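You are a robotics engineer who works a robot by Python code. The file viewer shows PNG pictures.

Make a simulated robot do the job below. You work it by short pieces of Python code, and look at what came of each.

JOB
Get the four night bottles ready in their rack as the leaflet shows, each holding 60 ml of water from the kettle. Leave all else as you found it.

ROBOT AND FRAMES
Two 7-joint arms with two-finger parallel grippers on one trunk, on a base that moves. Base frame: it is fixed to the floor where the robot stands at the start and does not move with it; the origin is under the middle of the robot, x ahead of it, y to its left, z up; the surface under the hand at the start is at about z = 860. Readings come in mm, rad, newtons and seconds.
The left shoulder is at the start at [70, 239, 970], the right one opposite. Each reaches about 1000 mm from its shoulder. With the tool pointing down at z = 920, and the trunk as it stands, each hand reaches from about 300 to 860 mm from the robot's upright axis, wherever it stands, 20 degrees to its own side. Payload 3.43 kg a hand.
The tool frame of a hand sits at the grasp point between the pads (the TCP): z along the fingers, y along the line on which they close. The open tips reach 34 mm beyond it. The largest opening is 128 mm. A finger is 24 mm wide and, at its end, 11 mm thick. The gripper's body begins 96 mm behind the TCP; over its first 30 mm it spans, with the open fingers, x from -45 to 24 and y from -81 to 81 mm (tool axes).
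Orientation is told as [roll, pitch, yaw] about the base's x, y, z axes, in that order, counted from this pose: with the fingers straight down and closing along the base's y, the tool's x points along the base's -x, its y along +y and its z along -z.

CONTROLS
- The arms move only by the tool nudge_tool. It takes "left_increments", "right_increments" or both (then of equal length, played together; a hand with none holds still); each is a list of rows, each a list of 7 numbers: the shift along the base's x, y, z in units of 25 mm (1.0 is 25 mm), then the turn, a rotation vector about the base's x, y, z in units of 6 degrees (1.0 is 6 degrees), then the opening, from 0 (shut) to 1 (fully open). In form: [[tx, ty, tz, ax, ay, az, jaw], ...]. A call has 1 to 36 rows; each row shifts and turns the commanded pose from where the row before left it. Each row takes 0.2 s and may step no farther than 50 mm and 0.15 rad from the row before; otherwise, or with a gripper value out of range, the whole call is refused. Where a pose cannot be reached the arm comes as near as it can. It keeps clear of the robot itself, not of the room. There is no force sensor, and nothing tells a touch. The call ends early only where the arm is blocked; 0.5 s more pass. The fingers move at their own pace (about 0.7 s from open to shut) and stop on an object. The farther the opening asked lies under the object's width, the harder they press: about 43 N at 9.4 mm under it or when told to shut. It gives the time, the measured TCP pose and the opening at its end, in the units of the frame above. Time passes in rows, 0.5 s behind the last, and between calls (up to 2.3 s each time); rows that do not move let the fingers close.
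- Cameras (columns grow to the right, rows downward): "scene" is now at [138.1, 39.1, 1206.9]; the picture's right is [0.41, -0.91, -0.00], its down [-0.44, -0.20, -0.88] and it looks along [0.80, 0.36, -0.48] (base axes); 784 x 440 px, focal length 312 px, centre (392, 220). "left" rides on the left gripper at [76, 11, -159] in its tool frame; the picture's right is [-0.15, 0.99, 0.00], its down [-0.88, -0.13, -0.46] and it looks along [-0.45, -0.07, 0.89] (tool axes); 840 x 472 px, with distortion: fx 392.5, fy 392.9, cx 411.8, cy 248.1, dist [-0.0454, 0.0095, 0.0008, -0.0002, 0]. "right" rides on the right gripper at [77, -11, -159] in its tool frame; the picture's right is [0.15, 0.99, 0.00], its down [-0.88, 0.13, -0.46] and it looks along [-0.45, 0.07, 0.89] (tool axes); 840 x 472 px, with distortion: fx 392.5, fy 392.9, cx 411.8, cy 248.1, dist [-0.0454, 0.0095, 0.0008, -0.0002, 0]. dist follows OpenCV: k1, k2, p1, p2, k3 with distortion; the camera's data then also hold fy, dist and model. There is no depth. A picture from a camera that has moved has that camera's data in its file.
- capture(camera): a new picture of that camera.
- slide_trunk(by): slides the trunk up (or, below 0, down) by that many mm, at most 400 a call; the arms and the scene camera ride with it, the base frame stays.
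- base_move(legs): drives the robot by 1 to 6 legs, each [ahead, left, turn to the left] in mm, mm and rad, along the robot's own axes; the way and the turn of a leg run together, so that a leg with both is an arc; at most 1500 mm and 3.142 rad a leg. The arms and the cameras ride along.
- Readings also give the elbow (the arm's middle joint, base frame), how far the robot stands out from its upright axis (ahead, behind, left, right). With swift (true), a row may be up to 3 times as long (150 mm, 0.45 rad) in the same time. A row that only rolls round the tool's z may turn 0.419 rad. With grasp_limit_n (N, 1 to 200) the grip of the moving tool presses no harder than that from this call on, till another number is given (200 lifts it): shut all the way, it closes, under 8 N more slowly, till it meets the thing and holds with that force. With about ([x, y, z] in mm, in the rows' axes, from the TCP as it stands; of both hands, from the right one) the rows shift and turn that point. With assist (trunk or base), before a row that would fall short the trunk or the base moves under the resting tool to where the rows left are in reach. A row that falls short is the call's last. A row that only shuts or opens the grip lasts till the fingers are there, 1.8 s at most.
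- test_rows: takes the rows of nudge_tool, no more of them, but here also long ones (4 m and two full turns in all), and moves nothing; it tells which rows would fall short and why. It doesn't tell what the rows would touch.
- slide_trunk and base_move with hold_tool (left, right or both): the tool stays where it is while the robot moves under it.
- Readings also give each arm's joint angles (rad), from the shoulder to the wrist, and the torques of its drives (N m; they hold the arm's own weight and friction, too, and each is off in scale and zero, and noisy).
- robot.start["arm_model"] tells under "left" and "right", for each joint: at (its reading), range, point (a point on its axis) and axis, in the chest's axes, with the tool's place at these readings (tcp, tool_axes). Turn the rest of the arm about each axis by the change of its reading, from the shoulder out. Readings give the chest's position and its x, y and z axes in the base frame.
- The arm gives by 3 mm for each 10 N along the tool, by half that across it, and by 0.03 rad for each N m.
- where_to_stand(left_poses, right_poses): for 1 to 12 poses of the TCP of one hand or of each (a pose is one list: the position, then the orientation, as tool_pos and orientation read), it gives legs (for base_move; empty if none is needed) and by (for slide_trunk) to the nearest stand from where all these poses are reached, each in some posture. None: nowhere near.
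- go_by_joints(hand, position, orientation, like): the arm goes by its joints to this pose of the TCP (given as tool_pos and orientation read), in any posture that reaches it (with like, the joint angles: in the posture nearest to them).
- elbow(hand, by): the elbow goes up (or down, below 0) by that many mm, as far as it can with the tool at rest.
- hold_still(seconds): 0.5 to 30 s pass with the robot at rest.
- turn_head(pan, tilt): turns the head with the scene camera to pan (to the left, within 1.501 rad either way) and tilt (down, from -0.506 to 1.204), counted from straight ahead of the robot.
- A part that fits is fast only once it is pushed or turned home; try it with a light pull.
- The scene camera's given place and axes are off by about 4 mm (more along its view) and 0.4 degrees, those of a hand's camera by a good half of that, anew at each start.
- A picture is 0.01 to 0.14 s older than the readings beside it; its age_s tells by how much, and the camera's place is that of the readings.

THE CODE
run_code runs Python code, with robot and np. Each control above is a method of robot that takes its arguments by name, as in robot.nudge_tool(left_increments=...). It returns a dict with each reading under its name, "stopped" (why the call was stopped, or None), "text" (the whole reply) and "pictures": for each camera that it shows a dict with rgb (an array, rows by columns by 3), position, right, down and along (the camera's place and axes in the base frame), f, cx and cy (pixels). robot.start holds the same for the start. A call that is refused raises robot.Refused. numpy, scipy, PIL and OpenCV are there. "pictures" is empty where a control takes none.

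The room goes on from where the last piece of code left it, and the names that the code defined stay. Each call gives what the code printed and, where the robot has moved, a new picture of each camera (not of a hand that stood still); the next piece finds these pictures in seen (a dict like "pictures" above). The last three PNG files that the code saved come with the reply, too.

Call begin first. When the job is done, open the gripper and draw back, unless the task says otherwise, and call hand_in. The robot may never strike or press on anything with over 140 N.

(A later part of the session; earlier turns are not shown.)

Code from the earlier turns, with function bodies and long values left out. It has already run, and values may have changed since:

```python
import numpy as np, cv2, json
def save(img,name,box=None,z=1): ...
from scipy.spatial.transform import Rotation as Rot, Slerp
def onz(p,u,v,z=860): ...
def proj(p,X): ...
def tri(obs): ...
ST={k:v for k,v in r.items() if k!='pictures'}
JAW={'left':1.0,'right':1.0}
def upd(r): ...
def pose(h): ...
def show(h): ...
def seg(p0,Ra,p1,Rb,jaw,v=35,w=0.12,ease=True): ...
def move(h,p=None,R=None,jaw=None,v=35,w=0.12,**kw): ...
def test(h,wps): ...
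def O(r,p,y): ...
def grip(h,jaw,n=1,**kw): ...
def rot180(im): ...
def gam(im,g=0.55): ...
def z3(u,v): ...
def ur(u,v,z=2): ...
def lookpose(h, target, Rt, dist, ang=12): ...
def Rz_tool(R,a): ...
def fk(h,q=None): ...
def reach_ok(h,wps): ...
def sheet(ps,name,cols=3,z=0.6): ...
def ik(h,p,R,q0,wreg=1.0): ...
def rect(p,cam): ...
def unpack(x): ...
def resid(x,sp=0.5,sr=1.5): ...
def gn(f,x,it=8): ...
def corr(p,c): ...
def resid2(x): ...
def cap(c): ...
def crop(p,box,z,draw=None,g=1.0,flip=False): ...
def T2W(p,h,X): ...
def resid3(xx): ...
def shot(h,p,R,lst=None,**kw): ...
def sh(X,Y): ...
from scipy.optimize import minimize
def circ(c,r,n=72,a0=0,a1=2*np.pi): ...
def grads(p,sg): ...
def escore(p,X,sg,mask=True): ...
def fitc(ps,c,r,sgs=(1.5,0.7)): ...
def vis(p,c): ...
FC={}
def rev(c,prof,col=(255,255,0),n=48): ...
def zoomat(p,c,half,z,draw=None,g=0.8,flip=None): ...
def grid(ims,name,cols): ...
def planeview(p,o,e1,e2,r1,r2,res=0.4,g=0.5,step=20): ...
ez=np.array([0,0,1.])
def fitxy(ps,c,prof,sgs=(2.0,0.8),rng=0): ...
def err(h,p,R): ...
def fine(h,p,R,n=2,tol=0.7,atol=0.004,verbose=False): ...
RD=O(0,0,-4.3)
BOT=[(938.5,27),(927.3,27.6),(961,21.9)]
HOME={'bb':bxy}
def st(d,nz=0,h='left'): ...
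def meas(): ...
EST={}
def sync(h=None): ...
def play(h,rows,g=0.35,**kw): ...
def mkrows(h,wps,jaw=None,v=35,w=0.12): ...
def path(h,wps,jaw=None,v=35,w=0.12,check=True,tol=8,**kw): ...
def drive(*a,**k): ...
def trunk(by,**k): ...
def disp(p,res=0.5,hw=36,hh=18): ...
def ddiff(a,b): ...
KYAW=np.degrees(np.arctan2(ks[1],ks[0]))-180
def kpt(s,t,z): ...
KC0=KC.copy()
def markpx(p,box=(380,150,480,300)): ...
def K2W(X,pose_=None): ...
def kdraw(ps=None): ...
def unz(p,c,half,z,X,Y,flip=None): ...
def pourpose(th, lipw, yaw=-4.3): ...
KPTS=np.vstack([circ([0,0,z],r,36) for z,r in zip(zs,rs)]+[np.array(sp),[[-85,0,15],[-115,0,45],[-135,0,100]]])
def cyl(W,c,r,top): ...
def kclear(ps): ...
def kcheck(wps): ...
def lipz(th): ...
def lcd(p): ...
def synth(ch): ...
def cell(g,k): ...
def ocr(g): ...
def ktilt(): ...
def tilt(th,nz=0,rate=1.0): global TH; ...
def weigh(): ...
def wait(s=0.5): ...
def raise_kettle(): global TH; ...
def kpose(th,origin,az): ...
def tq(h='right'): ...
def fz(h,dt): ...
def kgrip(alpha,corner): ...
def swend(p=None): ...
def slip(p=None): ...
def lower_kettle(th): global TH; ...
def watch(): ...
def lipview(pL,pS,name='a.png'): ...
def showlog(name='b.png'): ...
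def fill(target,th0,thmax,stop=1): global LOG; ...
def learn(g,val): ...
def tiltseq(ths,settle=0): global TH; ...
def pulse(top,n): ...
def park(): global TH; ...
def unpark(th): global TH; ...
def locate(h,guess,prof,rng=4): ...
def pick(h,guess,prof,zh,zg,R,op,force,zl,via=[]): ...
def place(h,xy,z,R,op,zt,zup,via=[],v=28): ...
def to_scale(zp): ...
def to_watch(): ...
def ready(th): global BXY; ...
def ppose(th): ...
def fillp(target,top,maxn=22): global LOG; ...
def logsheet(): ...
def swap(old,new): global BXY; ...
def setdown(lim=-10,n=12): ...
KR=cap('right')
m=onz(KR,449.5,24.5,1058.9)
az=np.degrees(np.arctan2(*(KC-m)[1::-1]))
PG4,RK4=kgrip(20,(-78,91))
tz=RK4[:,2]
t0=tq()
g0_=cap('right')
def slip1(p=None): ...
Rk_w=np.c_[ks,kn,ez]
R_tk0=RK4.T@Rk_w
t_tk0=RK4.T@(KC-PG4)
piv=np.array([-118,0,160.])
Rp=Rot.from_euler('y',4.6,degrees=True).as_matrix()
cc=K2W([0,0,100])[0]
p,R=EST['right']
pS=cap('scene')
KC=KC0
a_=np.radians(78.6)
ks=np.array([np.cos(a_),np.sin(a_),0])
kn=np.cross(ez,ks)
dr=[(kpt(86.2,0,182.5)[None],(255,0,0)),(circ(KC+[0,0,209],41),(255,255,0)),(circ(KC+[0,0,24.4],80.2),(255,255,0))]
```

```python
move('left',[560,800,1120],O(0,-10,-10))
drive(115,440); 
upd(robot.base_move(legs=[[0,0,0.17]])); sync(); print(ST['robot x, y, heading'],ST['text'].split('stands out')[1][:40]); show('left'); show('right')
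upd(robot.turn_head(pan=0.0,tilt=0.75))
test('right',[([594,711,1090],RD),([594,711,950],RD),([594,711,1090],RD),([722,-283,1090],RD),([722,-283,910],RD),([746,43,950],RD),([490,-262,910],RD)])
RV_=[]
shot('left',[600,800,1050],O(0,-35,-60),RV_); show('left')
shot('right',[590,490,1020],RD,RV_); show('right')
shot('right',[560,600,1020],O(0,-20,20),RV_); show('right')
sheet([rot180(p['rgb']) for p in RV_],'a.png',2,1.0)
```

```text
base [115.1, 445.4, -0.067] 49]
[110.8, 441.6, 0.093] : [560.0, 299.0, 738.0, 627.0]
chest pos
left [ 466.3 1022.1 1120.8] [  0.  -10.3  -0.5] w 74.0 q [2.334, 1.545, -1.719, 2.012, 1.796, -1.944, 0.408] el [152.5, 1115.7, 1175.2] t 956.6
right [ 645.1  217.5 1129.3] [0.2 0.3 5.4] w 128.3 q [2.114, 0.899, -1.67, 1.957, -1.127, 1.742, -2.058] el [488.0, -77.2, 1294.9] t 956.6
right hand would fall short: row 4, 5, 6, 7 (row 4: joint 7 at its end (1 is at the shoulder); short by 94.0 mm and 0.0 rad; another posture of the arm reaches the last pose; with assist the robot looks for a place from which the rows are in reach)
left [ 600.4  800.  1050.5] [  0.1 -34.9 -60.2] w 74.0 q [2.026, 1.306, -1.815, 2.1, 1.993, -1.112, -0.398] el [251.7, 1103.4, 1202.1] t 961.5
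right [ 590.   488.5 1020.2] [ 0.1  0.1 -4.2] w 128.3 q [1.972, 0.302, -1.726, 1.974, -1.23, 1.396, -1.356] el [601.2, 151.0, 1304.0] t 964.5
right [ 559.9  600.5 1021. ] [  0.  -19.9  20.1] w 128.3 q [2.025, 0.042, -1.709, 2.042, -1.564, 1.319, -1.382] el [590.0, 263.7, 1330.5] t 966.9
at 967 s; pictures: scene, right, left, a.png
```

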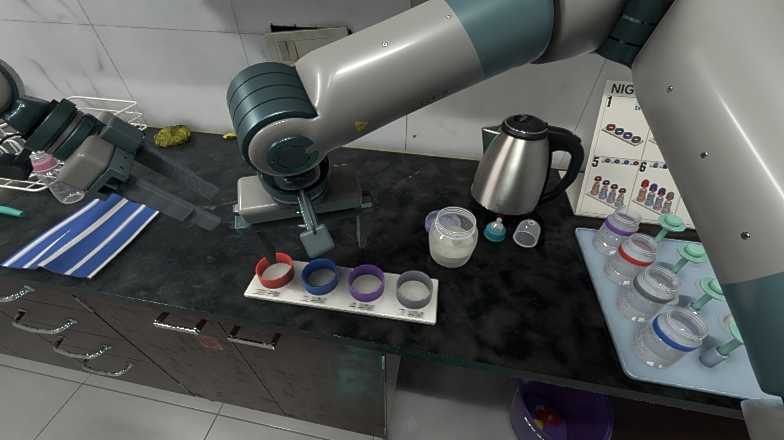

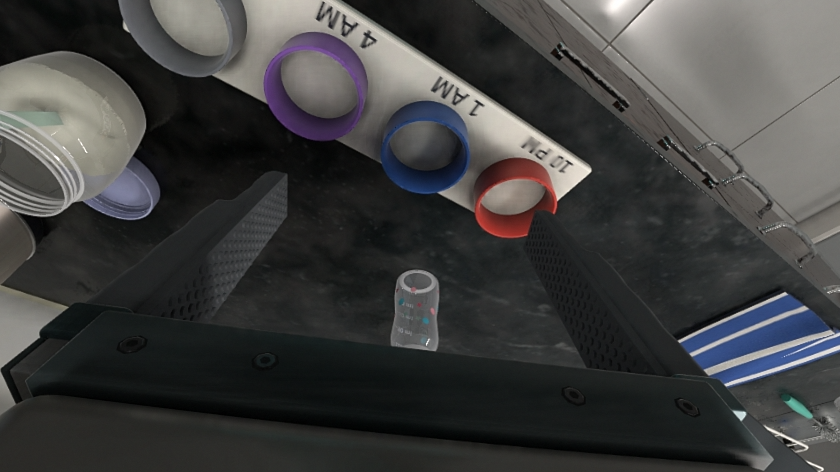

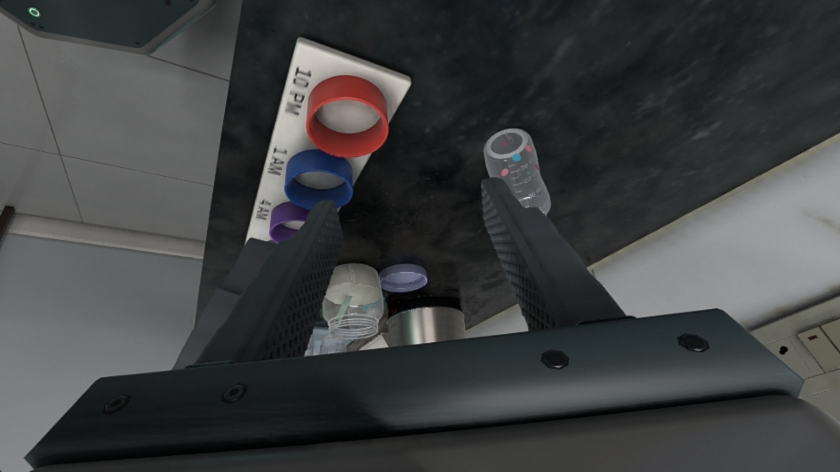

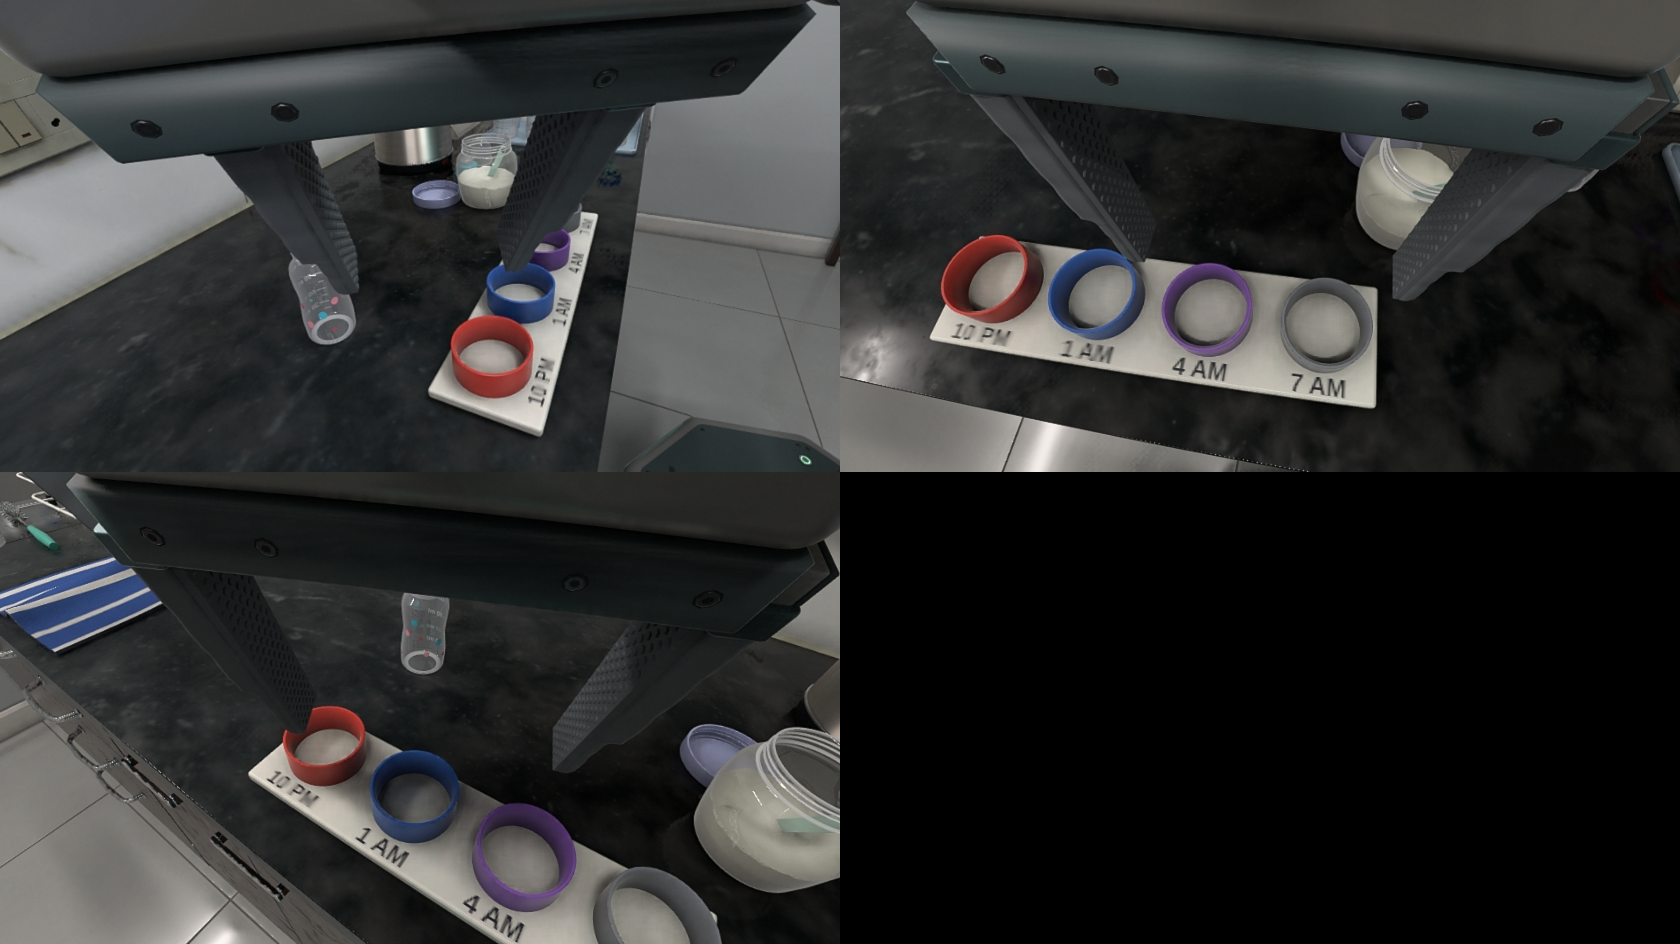

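```python
RG={'g':np.array([576.1,445.4]),'r':np.array([593.6,711.2])}
RG['p']=RG['g']+(RG['r']-RG['g'])/3; RG['b']=RG['g']+(RG['r']-RG['g'])*2/3
def fitprof(ps,c,prof0,sg=0.7):
    # common centre, free heights and radii
    x=np.r_[c,np.ravel(prof0)]
    f=lambda x:-sum(escore(p,circ([x[0],x[1],z],r,90),sg) for p in ps for z,r in x[2:].reshape(-1,2))
    for i in range(2): x=minimize(f,x,method='Nelder-Mead',options=dict(initial_simplex=np.vstack([x,x+np.eye(len(x))*0.6]),xatol=0.02,fatol=0.01,maxiter=1500)).x
    return x
for k in 'gpbr':
    ps=RV_[1:] if k in'gp' else RV_
    x=fitxy(ps,RG[k],[(896,35),(896,31.5)],rng=5); y=fitprof(ps,x,[(896,35),(896,31.5)]); print(k,x,y); RG[k]=y[:2]
print('plate corner',tri([(RV_[0],300,38),(RV_[1],839-(930-840),471-339),(RV_[2],839-248,471-(774-472))]))
dr=[(circ([*RG[k],896],r),(255,255,0)) for k in'gpbr' for r in(31.5,35)]
grid([zoomat(RV_[1],[*RG['p'],890],75,5,dr),zoomat(RV_[1],[*RG['p'],890],75,5)],'a.png',2)
```

```text
g [583.7 443.5] [583.5 445.6 899.4  31.5 899.4  31.5]
p [589.7 531.8] [588.5 533.4 900.3  31.3 900.3  31.3]
b [594.8 620.6] [593.2 622.3 898.3  32.  898.3  32. ]
r [598.6 709.8] [598.1 709.8 898.5  32.5 898.5  32.5]
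plate corner (array([549.2, 755.7, 867.6]), [0.8, 0.7, 1.5])
at 967 s; pictures: a.png
```

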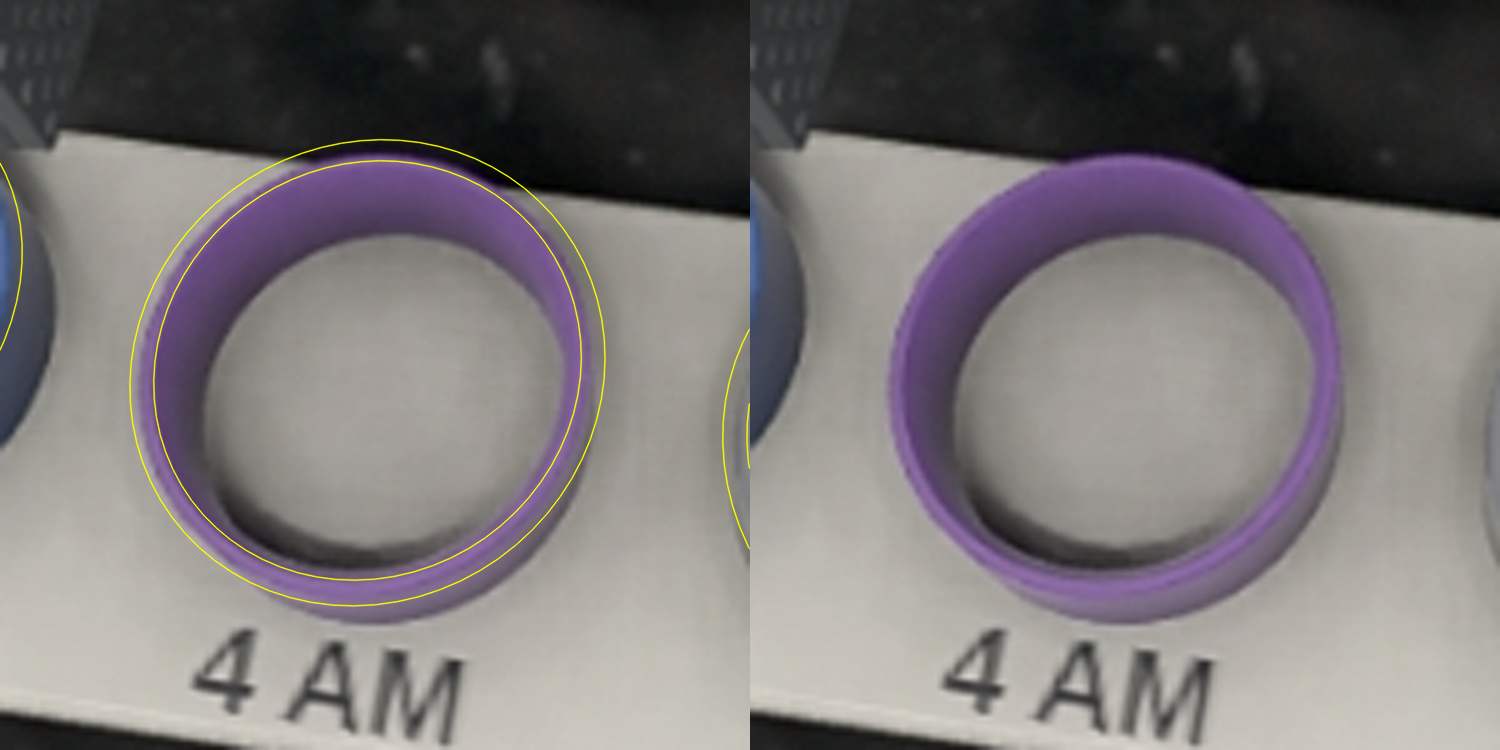

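```python
for k in 'gpbr':
    ps=RV_[1:] if k in'gp' else RV_
    y=fitprof(ps,RG[k],[(897,33),(867.5,29.8),(867.5,33)]); print(k,y)
RING=[(897.5,33),(867.5,29.8),(867.5,33)]
for k in 'gpbr':
    print(k,[fitxy([p],RG[k],RING,rng=3) for p in RV_ if vis(p,[*RG[k],890])])
    RG[k]=fitxy(RV_[1:],RG[k],RING,rng=3)
dr=[(circ([*RG[k],z],r),(255,255,0)) for k in'gpbr' for z,r in RING+[(897.5,30)]]
grid([zoomat(RV_[1],[*RG['p'],890],60,5,dr),zoomat(RV_[2],[*RG['b'],890],60,5,dr),zoomat(RV_[0],[*RG['r'],890],60,5,dr)],'a.png',3)
```

```text
g [583.5 445.6 899.5  31.5 873.4  27.8 865.3  33.2]
p [586.9 533.5 900.1  32.7 870.3  30.4 870.3  30.4]
b [592.7 621.2 897.9  32.8 868.7  31.2 868.7  31.2]
r [598.1 710.  898.4  32.4 868.8  31.2 868.8  31.2]
g [array([582.5, 445.5]), array([583.6, 446.6])]
p [array([586.7, 531.6]), array([587.8, 533.8]), array([590. , 533.5])]
b [array([592.3, 620.7]), array([593.4, 623. ]), array([593.3, 620.6])]
r [array([596.3, 710.5]), array([598. , 709.9]), array([599. , 710.2])]
at 967 s; pictures: a.png
```

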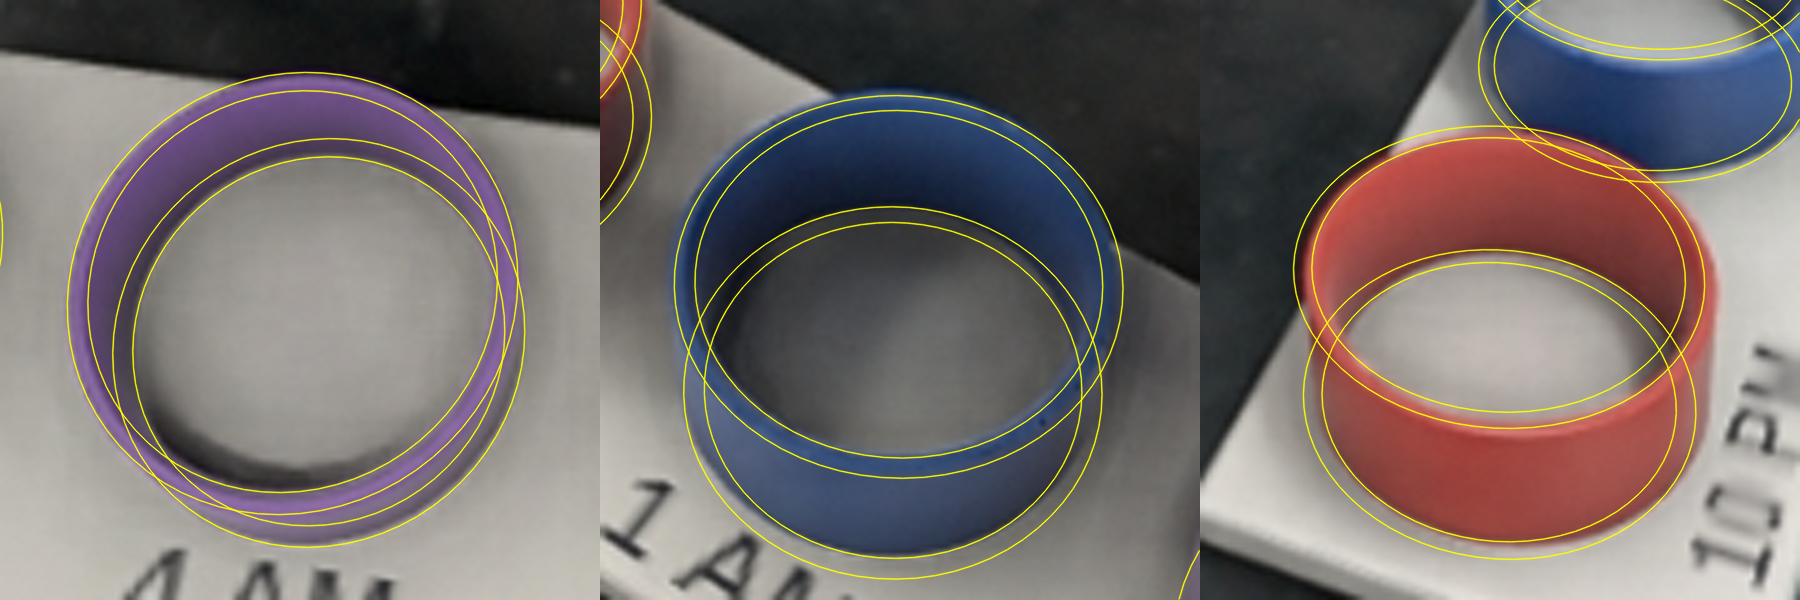

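```python
RG=dict(g=np.array([582.7,445.5]),p=np.array([587.8,533.6]),b=np.array([592.9,621.7]),r=np.array([598,709.9]))
RW=O(0,-55,-72); QW=np.array([525,900,1020.])
move('left',QW,RW,jaw=1.0,v=20); show('left')
def inhand(h,prof,zgrip,rng=3,name=None):
    # prof: circles at their heights when gripped with the TCP at zgrip; gives the part's centre less the TCP
    p=cap(h); t,R=pose(h); pr=[(z+t[2]-zgrip,r) for z,r in prof]
    x=fitxy([p],t[:2],pr,rng=rng)
    if name: save(zoomat(p,[*x,np.mean([z for z,_ in pr])],80,4,rev(x,pr)),name)
    off=x-t[:2]; print('  in hand',off); return off
x,zp,p=pick('right',HOME['br'],BOT,1015,950,RD,74,15,1090,via=[([560,560,1100],RD,25),([*HOME['br'],1100],RD,35)])
off=inhand('right',BOT,zp,name='a.png')
```

```text
left [ 524.9  899.4 1020.8] [ -0.2 -55.1 -71.4] w 127.9 q [1.861, 1.632, -1.813, 1.929, 2.445, -1.182, -1.211] el [129.4, 1113.4, 1139.1] t 969.4
  locate [670.5  47.5] shift [ 1.5 -1. ]
  gripped 54.3 [670.   48.3 949.8]
  in hand [-0.  -0.7]
at 983 s; pictures: scene, right, left, a.png
```

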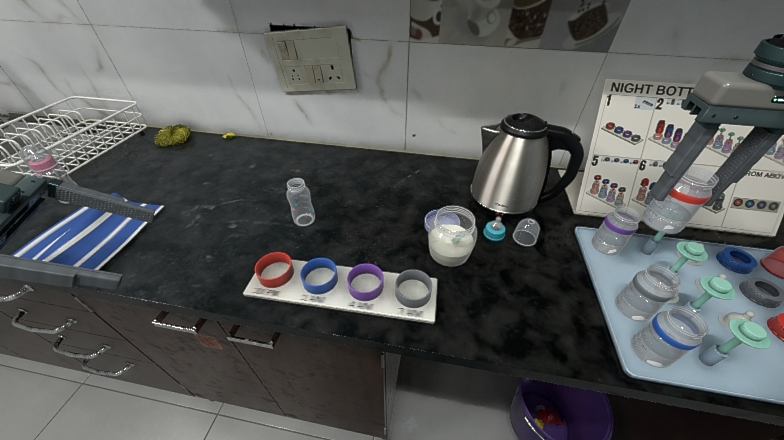

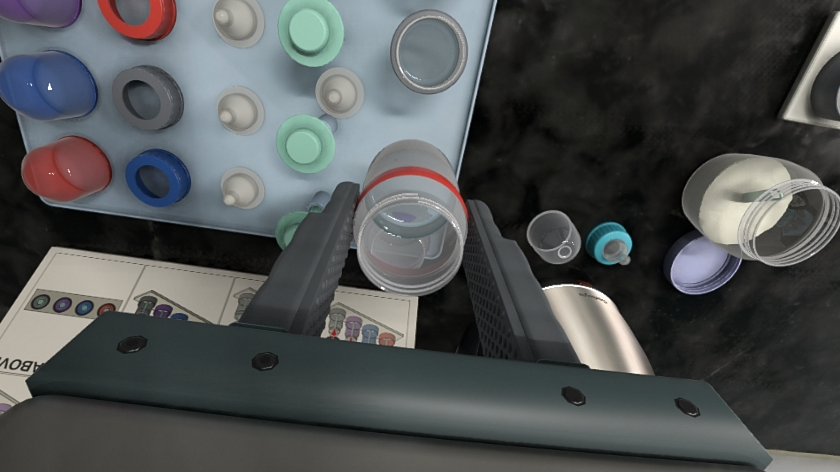

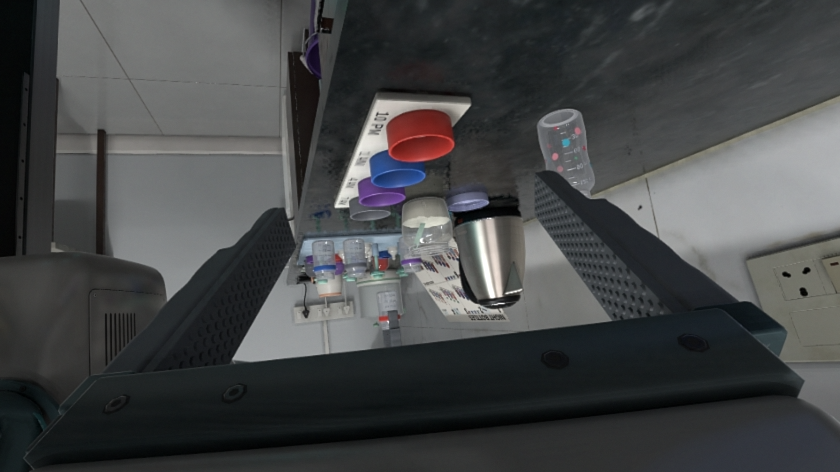

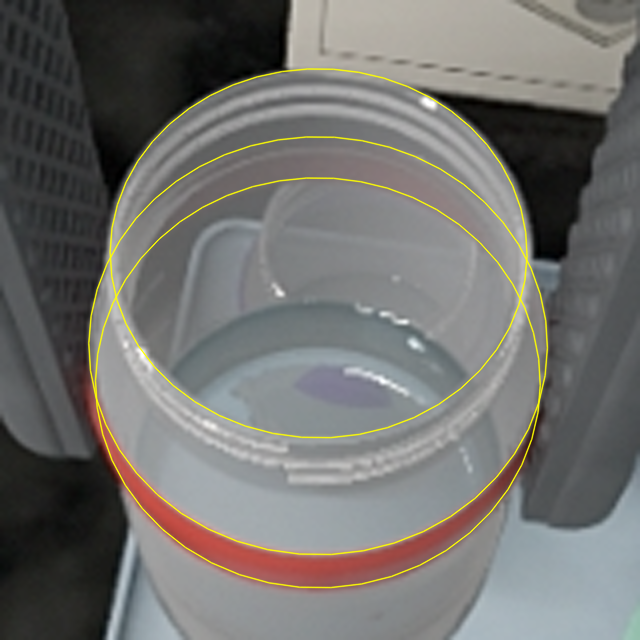

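```python
tgt=RG['r']-off
path('right',[([585,400,1090],RD,30),([*tgt,1075],RD,30),([*tgt,995],RD,15)]); wait(); show('right')
pR=cap('right'); pL=cap('left'); pS=cap('scene')
RING=[(898,33),(898,31),(868.5,31)]
dz=pose('right')[0][2]-zp
print('bottle by L',fitxy([pL],tgt,[(z+dz,r) for z,r in BOT[:2]],rng=3),'ring by L',fitxy([pL],RG['r'],RING,rng=3))
print('bottle by R',fitxy([pR],tgt,[(z+dz,r) for z,r in BOT],rng=3),'ring by R',fitxy([pR],RG['r'],RING,rng=3),fitxy([pR],RG['b'],RING,rng=3)+RG['r']-RG['b'])
c=[*RG['r'],920]
grid([zoomat(pR,c,100,3),zoomat(pL,c,100,3),zoomat(pS,c,50,6)],'a.png',3)
```

```text
right [598.7 709.7 994.3] [ 0.   0.  -4.2] w 54.3 q [1.915, -0.216, -1.742, 1.372, -1.192, 1.405, -1.442] el [583.5, 368.6, 1275.5] t 991.9
bottle by L [600.  706.9] ring by L [597.7 707.5]
bottle by R [598.8 710.1] ring by R [598.5 709.9] [596.9 711.1]
at 992 s; pictures: scene, right, a.png
```

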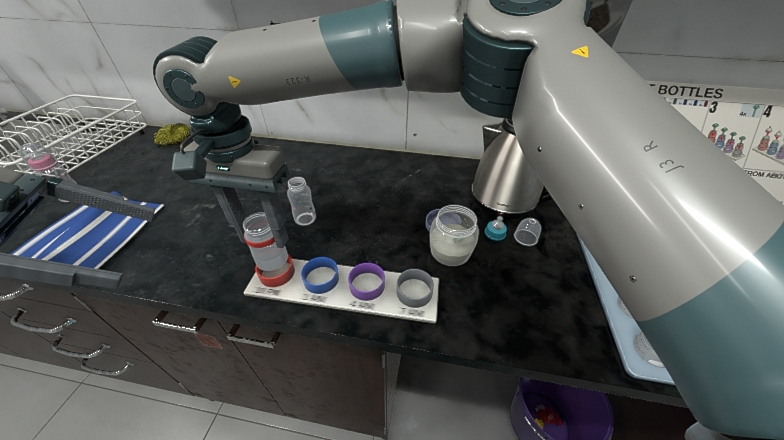

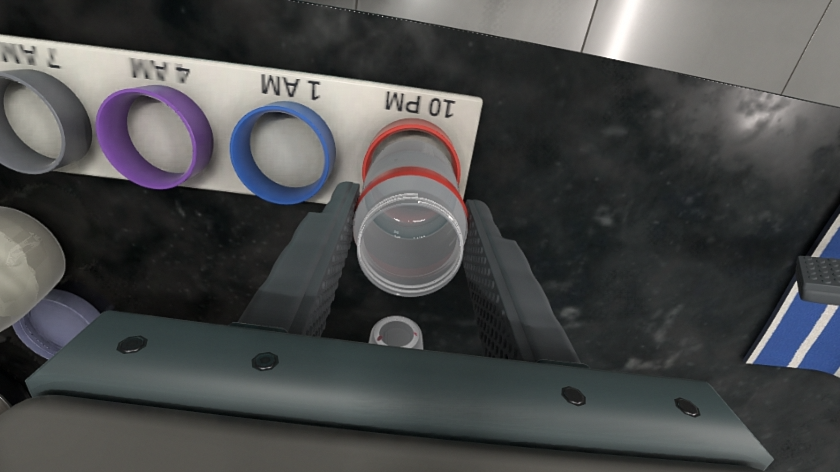

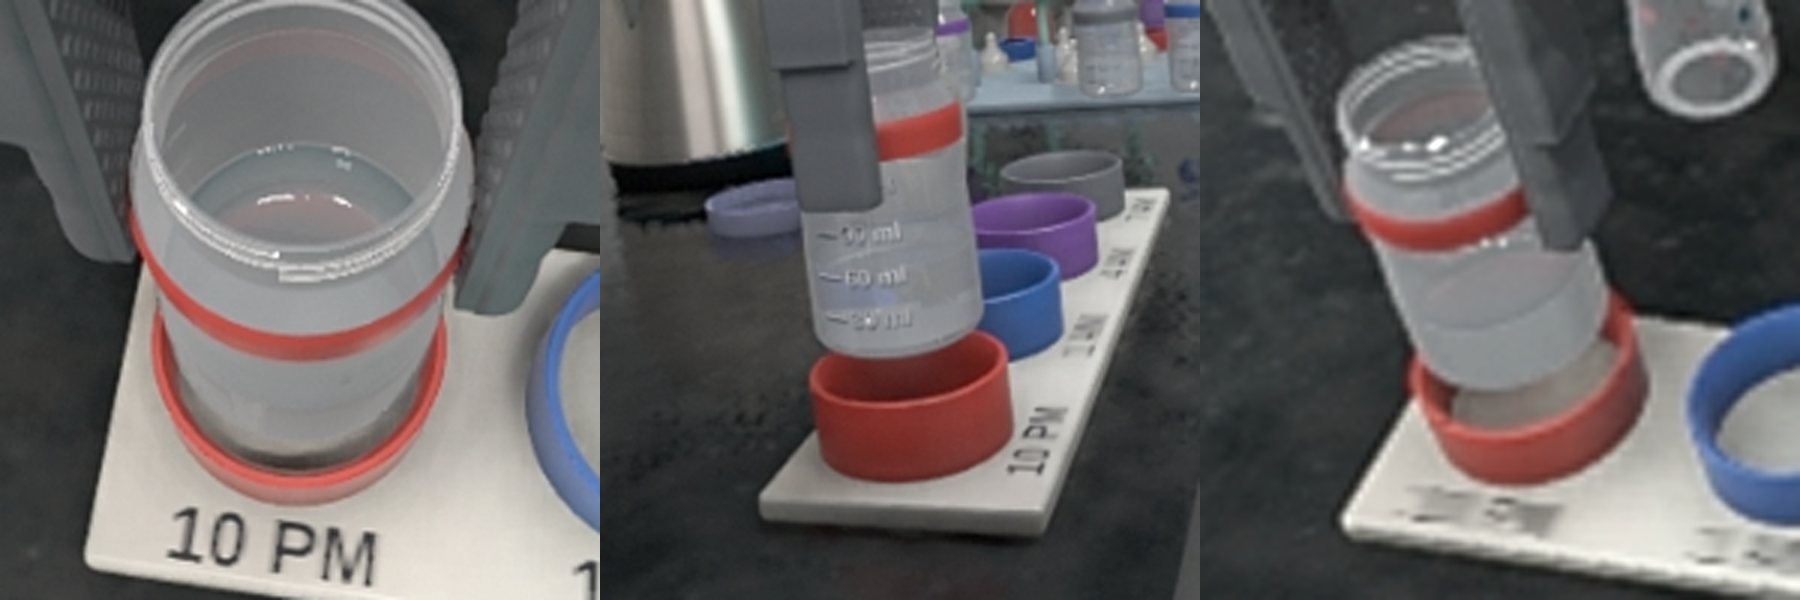

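```python
HOLDK=False
def descend(h,zmin,lim,step=1.5,verbose=True,pre=True):
    # go down until the upward push passes lim (N) or the commanded height reaches zmin
    j=JAW[h]; log=[]
    if pre: play(h,[[0,0,-0.75/25,0,0,0,j]]*2+[[0]*6+[j]],g=0)
    t0=tq(h); f=0
    while EST[h][0][2]>zmin+0.05:
        d=min(step,EST[h][0][2]-zmin)
        play(h,[[0,0,-d/50,0,0,0,j]]*2+[[0]*6+[j]],g=0); f=-fz(h,tq(h)-t0); log.append((round(EST[h][0][2],1),round(pose(h)[0][2],1),round(f,1)))
        if f>lim: break
    if verbose: print('  cmd z, read z, N:',' '.join('%.1f/%.1f/%.1f'%l for l in log))
    return f
tgt=tgt+[-1.2,0]
path('right',[([*tgt,988],RD,4),([*tgt,972],RD,4)],check=False)
descend('right',948,9,2.0)
pR=cap('right'); pL=cap('left'); pS=cap('scene')
grid([zoomat(pR,c,100,3),zoomat(pL,c,100,3),zoomat(pS,c,50,6)],'a.png',3)
```

```text
cmd z, read z, N: 968.8/967.5/-0.5 966.8/966.6/0.9 964.8/964.2/0.6 962.8/962.4/0.8 960.8/960.4/0.6 958.8/959.3/0.4 956.8/957.4/3.8 954.8/957.3/10.0
at 1001 s; pictures: scene, right, a.png
```

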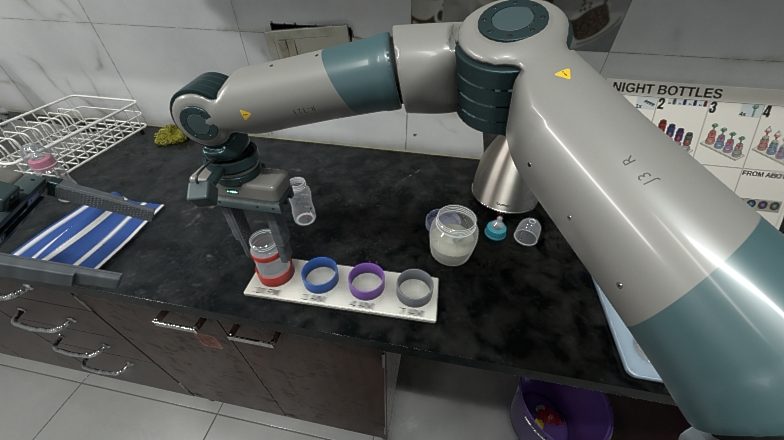

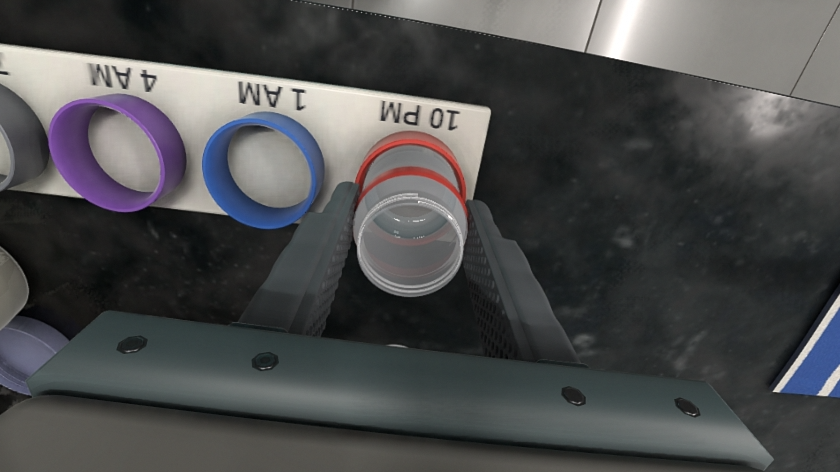

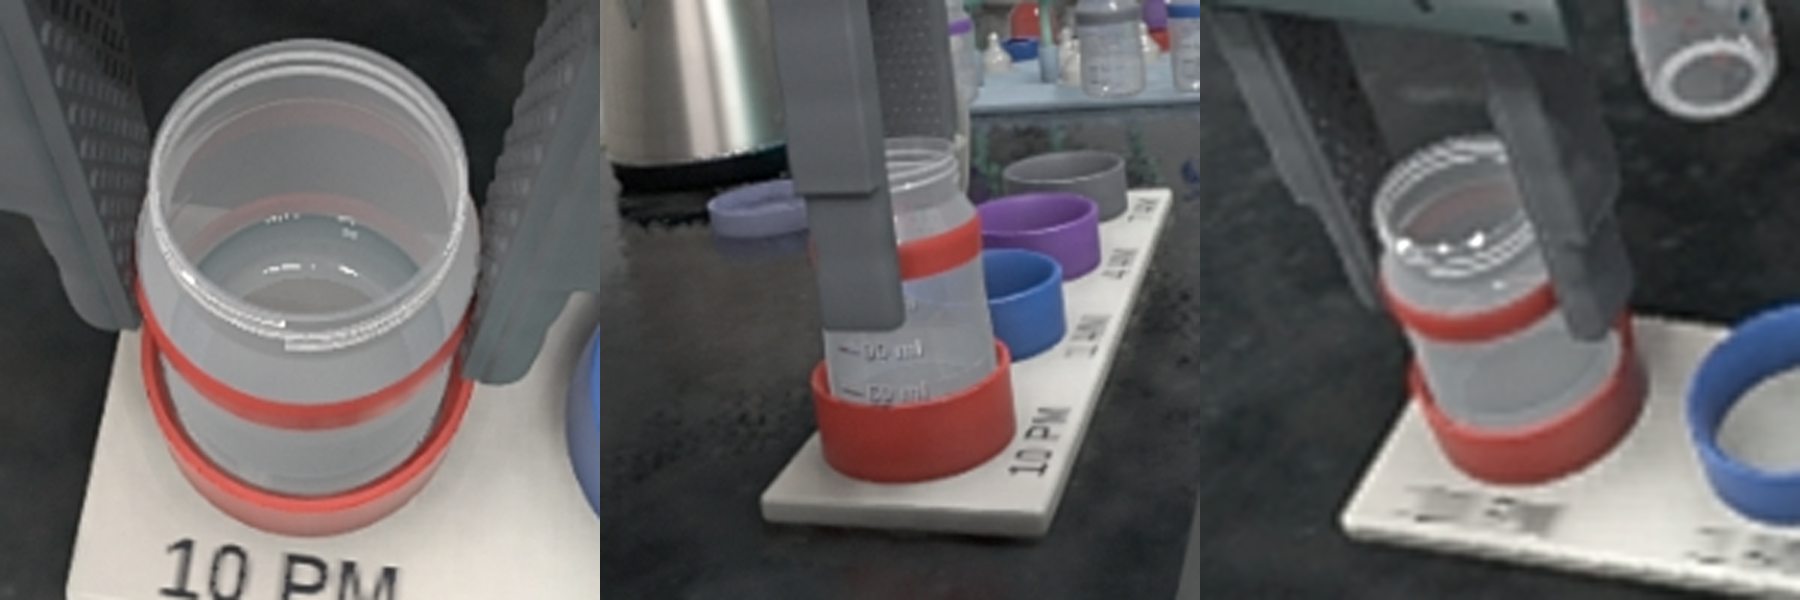

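```python
descend('right',949,10,1.5,pre=False); p1=cap('left')
def ascend(h,dz,step=1.5):
    j=JAW[h]; log=[]; t0=tq(h)
    for i in range(int(round(dz/step))):
        play(h,[[0,0,step/50,0,0,0,j]]*2+[[0]*6+[j]],g=0); log.append((round(EST[h][0][2],1),round(pose(h)[0][2],1),round(fz(h,tq(h)-t0),1)))
    print('  up: cmd z, read z, N:',' '.join('%.1f/%.1f/%.1f'%l for l in log))
ascend('right',961.5-EST['right'][0][2]); p2=cap('left')
grid([zoomat(p,[*RG['r'],905],75,4) for p in(pL,p1,p2)],'a.png',3)
```

```text
cmd z, read z, N: 953.3/957.3/2.9 951.8/957.3/8.4 950.3/957.0/10.4
  up: cmd z, read z, N: 951.8/957.0/5.6 953.3/957.0/11.0 954.8/957.0/14.3 956.3/957.1/19.2 957.8/956.9/22.4 959.3/959.5/21.4 960.8/960.8/21.4
at 1008 s; pictures: scene, right, a.png
```

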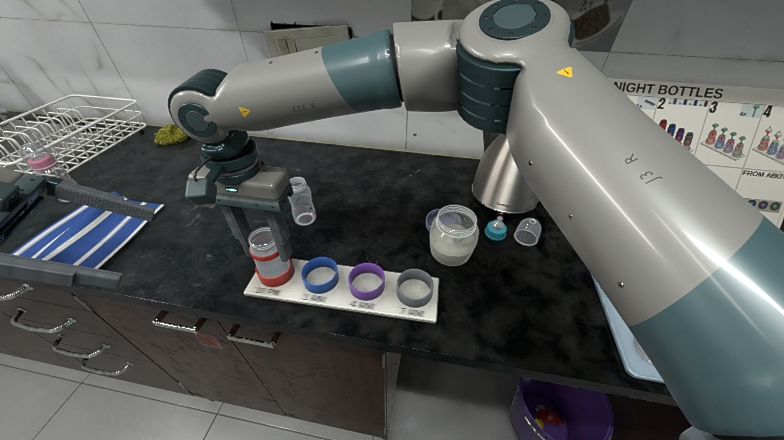

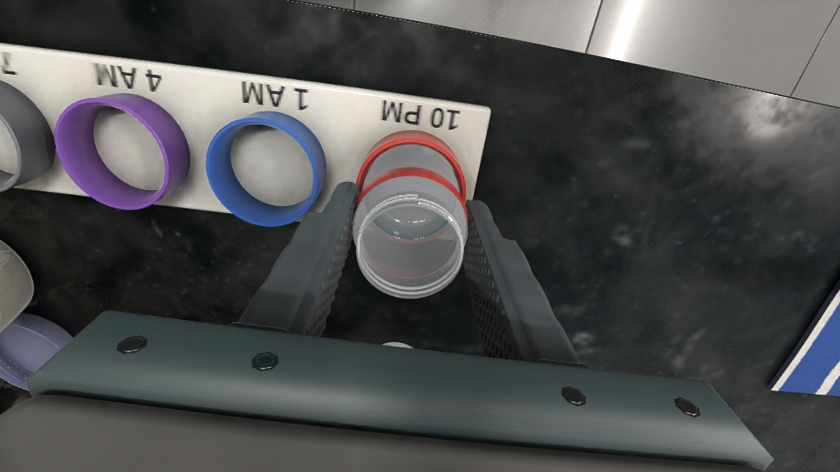

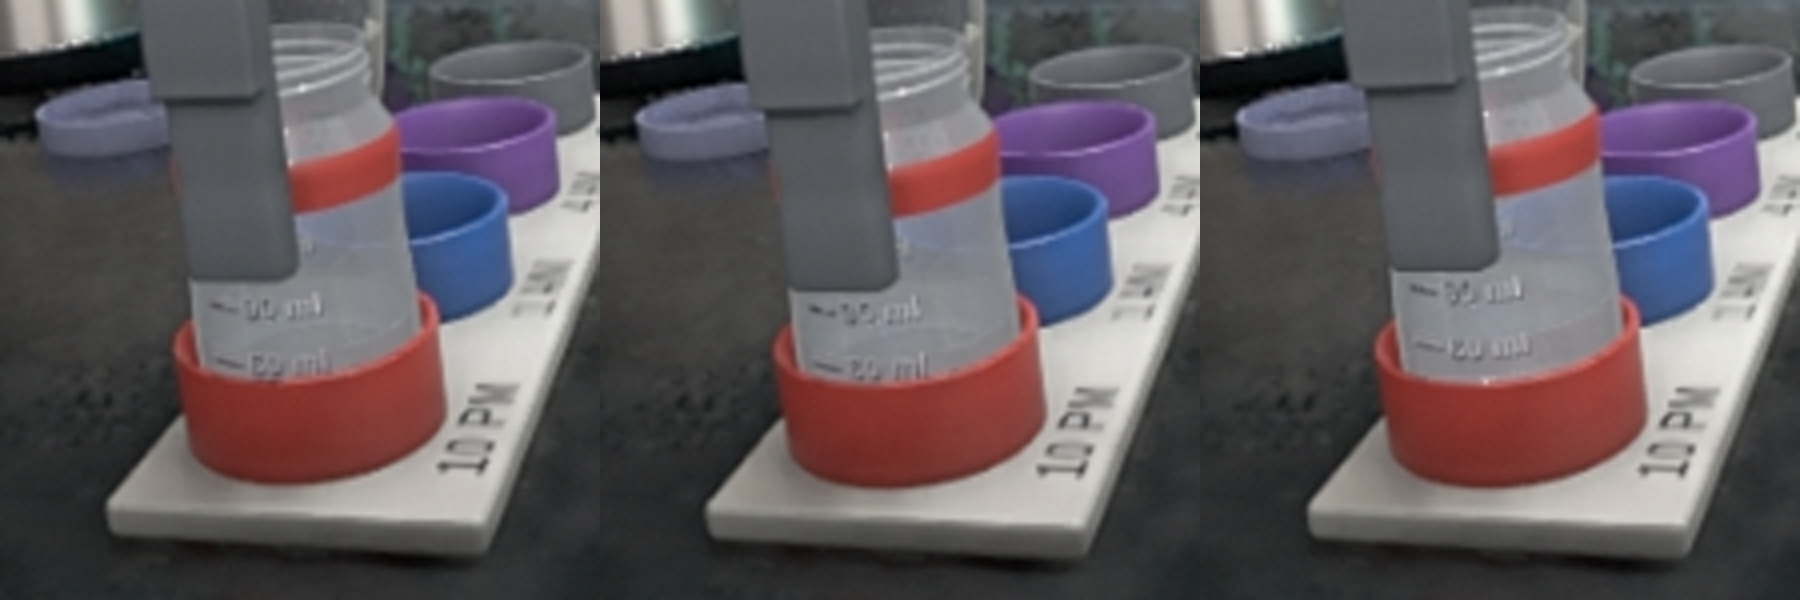

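```python
def release(h,op,zup,R=None):
    grip(h,op/128,2); wait(); sync(h); p,R0_=EST[h]; R=R0_ if R is None else R
    path(h,[([*p[:2],p[2]+10],R,6),([*p[:2],zup],R,18)])
descend('right',953,4,1.5,pre=False); release('right',68,1025,RD)
BOTR=[(z+7.5,r) for z,r in BOT]; NECK={}
wait(); NECK['r'],p=locate('right',RG['r'],BOTR)
def rack_bottle(k):
    x,zp,p=pick('right',HOME['b'+k],BOT,1015,950,RD,74,15,1090,via=[([*EST['right'][0][:2],1090],RD,25),([*HOME['b'+k],1100],RD,35)])
    off=inhand('right',BOT,zp); tgt=RG[k]-off
    path('right',[([585,380,1090],RD,30),([*tgt,1090],RD,30),([*tgt,996],RD,15)]); wait()
    pR=cap('right'); dz=pose('right')[0][2]-zp
    b=fitxy([pR],tgt,[(z+dz,r) for z,r in BOT],rng=3)
    rr=[fitxy([pR],RG[j],RING,rng=3)+RG[k]-RG[j] for j in 'gpbr' if j==k or (j not in NECK and abs('gpbr'.index(j)-'gpbr'.index(k))==1)]
    e=np.mean(rr,0)-b; print('  ring less bottle',e,rr)
    if np.abs(e).max()>3.5: raise RuntimeError('misaligned')
    tgt=tgt+0.7*e
    path('right',[([*tgt,988],RD,4),([*tgt,966],RD,4)],check=False)
    descend('right',950,6,2.0)
    if not 5<pose('right')[0][2]-zp<10: raise RuntimeError('stopped at odd height')
    release('right',68,1025,RD); wait(); NECK[k],p=locate('right',RG[k],BOTR)
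rack_bottle('b')
```

```text
cmd z, read z, N: 959.3/959.5/1.6 957.8/958.4/1.8 956.3/956.2/0.9 954.8/956.1/5.3
  locate [598.4 709.6] shift [ 0.4 -0.3]
  locate [515.6  60.5] shift [-0.9 -1.8]
  gripped 54.1 [515.4  59.6 951.1]
  in hand [-0.2 -1.4]
  ring less bottle [ 0.6 -0. ] [array([591.8, 621.5]), array([591.3, 620.2])]
  cmd z, read z, N: 963.1/963.9/-0.4 961.1/960.7/-1.1 959.1/959.0/-0.5 957.1/958.8/5.3 955.1/958.7/10.4
  locate [593.7 623.1] shift [0.8 1.4]
at 1046 s; pictures: scene, right
```

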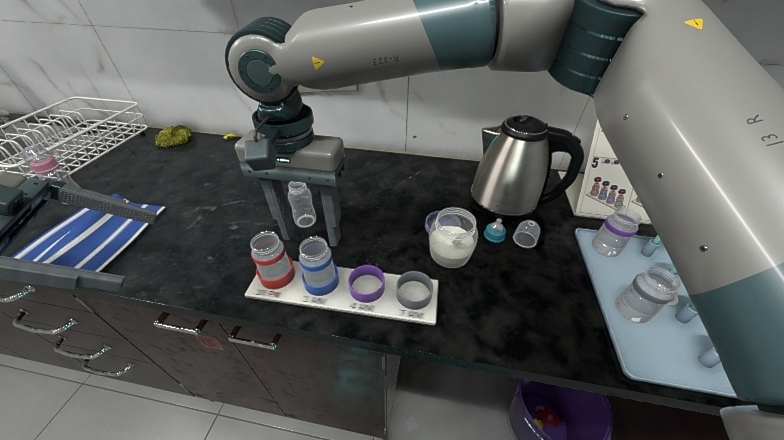

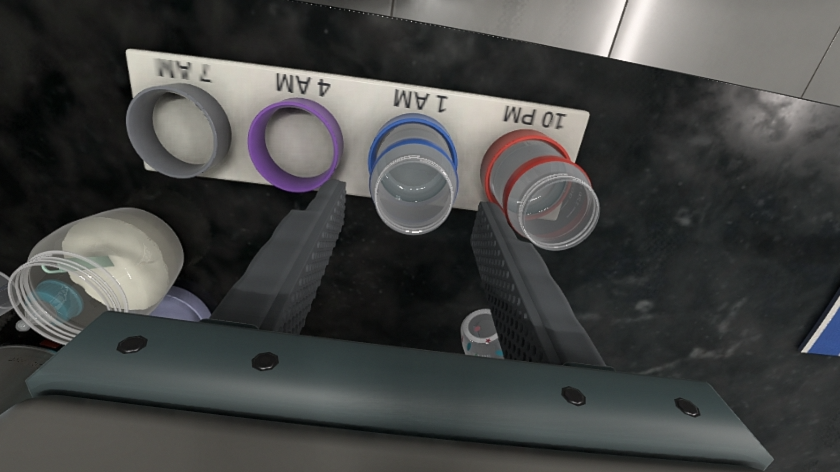

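```python
rack_bottle('p'); rack_bottle('g'); print(NECK)
```

```text
locate [747.4  43. ] shift [0.5 0.9]
  gripped 54.2 [749.4  43.7 951.1]
  in hand [-1.6 -0.2]
  ring less bottle [-0.4  0.4] [array([587.8, 534.3]), array([588.4, 533.6])]
  cmd z, read z, N: 962.4/963.0/-0.8 960.4/959.7/0.2 958.4/959.7/6.0 956.4/959.6/11.3
  locate [586.1 533.4] shift [-1.7 -0.2]
  locate [594.4  54.9] shift [ 1.4 -0.8]
  gripped 54.1 [594.1  54.4 948.1]
  in hand [-2.6 -0.9]
  ring less bottle [1.4 0.6] [array([586.3, 447. ])]
  cmd z, read z, N: 962.3/962.6/0.4 960.3/958.7/0.5 958.3/956.8/0.1 956.3/955.9/4.5 954.3/955.9/5.0 952.3/955.7/13.5
  locate [585.1 447.5] shift [2.4 2. ]
{'r': array([598.4, 709.6]), 'b': array([593.7, 623.1]), 'p': array([586.1, 533.4]), 'g': array([585.1, 447.5])}
at 1107 s; pictures: scene, right
```

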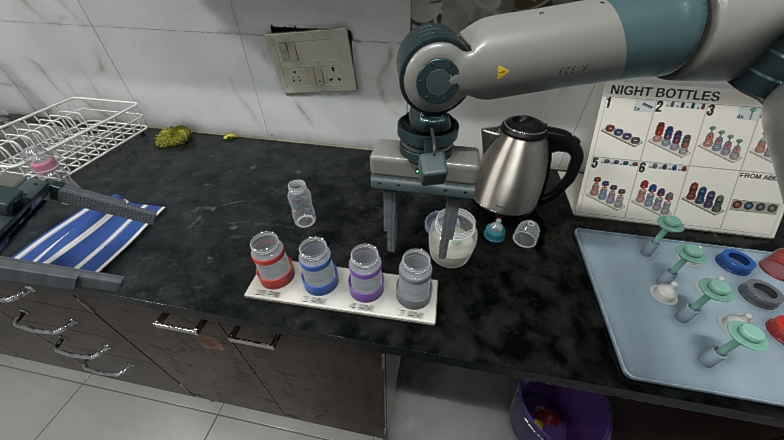

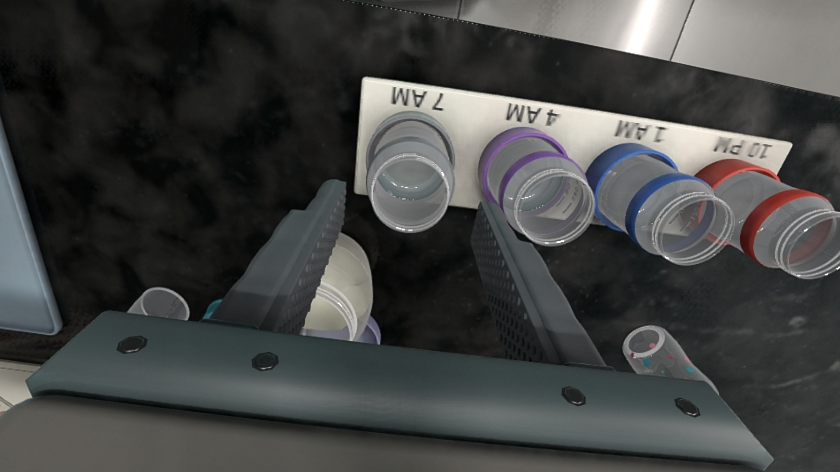

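```python
VENT=[(953,22.2),(963,12.2)]
def getpart(guess,prof,zh,zg,R,op,force,zl=1115,ztravel=1115):
    return pick('right',guess,prof,zh,zg,R,op,force,zl,via=[([*EST['right'][0][:2],ztravel],RD,25),([*guess[:2],ztravel],R,35)])
x,zp,p=getpart(FC['v1'][:2]+[0.5,-1.5],VENT,1030,988.5,RD,44,12)
off=inhand('right',VENT,zp,name='a.png')
tgt=NECK['r']-off
path('right',[([585,380,1115],RD,30),([*tgt,1115],RD,30),([*tgt,1104],RD,8)]); wait()
pL=cap('left'); dz=pose('right')[0][2]-zp; cx=pose('right')[0][:2]+off
grid([zoomat(pL,[*cx,1010],120,3),zoomat(pL,[*cx,1010],120,3,rev(cx,[(953+dz,22.2),(945+dz,18),(864+dz,4.5),(968.5,21.9)]))],'b.png',2)
```

```text
Traceback (most recent call last):
  File "code93", line 5, in <module>
    x,zp,p=getpart(FC['v1'][:2]+[0.5,-1.5],VENT,1030,988.5,RD,44,12)
           ~~~~~~~^^^^^^^^^^^^^^^^^^^^^^^^^^^^^^^^^^^^^^^^^^^^^^^^^^
  File "code93", line 4, in getpart
    return pick('right',guess,prof,zh,zg,R,op,force,zl,via=[([*EST['right'][0][:2],ztravel],RD,25),([*guess[:2],ztravel],R,35)])
  File "code71", line 18, in pick
    path(h,via+[([*guess[:2],zh],R,25)],jaw=op/128); wait()
    ~~~~^^^^^^^^^^^^^^^^^^^^^^^^^^^^^^^^^^^^^^^^^^^
  File "code36", line 31, in path
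    if 'every row is in reach' not in t['text']: raise RuntimeError(t['text'])
                                                 ^^^^^^^^^^^^^^^^^^^^^^^^^^^^^
RuntimeError: right hand would fall short: row 2 (row 2: joint 1, 6 at its end (1 is at the shoulder); short by 8.0 mm and 0.0 rad; another posture of the arm reaches the last pose; with assist the robot looks for a place from which the rows are in reach)
at 1107 s; pictures: scene
```

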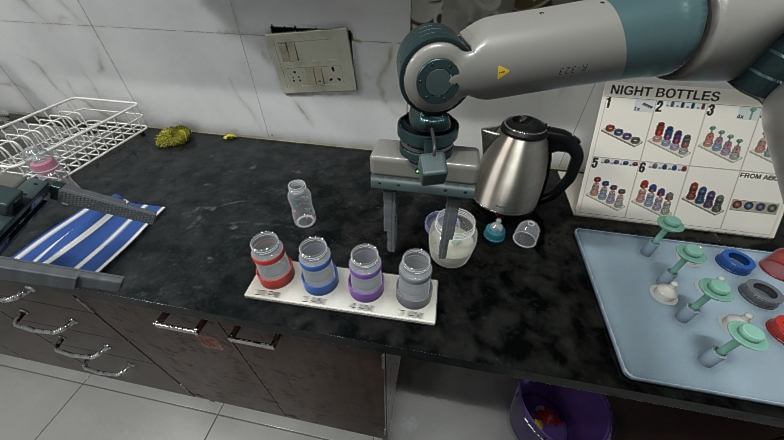

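```python
trunk(50); move('left',QW,RW,v=20); show('right')
x,zp,p=getpart(FC['v1'][:2]+[0.5,-1.5],VENT,1030,988.5,RD,44,12)
off=inhand('right',VENT,zp,name='a.png')
tgt=NECK['r']-off
path('right',[([585,380,1115],RD,30),([*tgt,1115],RD,30),([*tgt,1104],RD,8)]); wait(); show('right')
pL=cap('left'); dz=pose('right')[0][2]-zp; cx=pose('right')[0][:2]+off
grid([zoomat(pL,[*cx,1010],120,3),zoomat(pL,[*cx,1010],120,3,rev(cx,[(953+dz,22.2),(945+dz,18),(864+dz,4.5),(968.5,21.9)]))],'b.png',2)
```

```text
right [ 584.1  448.  1073.4] [-0.2  0.4 -4.4] w 67.7 q [1.977, 0.4, -1.724, 2.058, -1.23, 1.41, -1.365] el [594.7, 109.6, 1354.1] t 1109.8
  locate [509.3 -19.2] shift [-0.6  1.9]
  gripped 24.9 [510.9 -19.2 989. ]
  in hand [-2.  -2.9]
right [ 600.   713.  1104.2] [ 0.2 -0.2 -4.6] w 24.9 q [1.927, -0.211, -1.606, 1.314, -1.213, 1.548, -1.447] el [579.7, 369.7, 1336.6] t 1128.3
at 1128 s; pictures: scene, right, a.png, b.png
```

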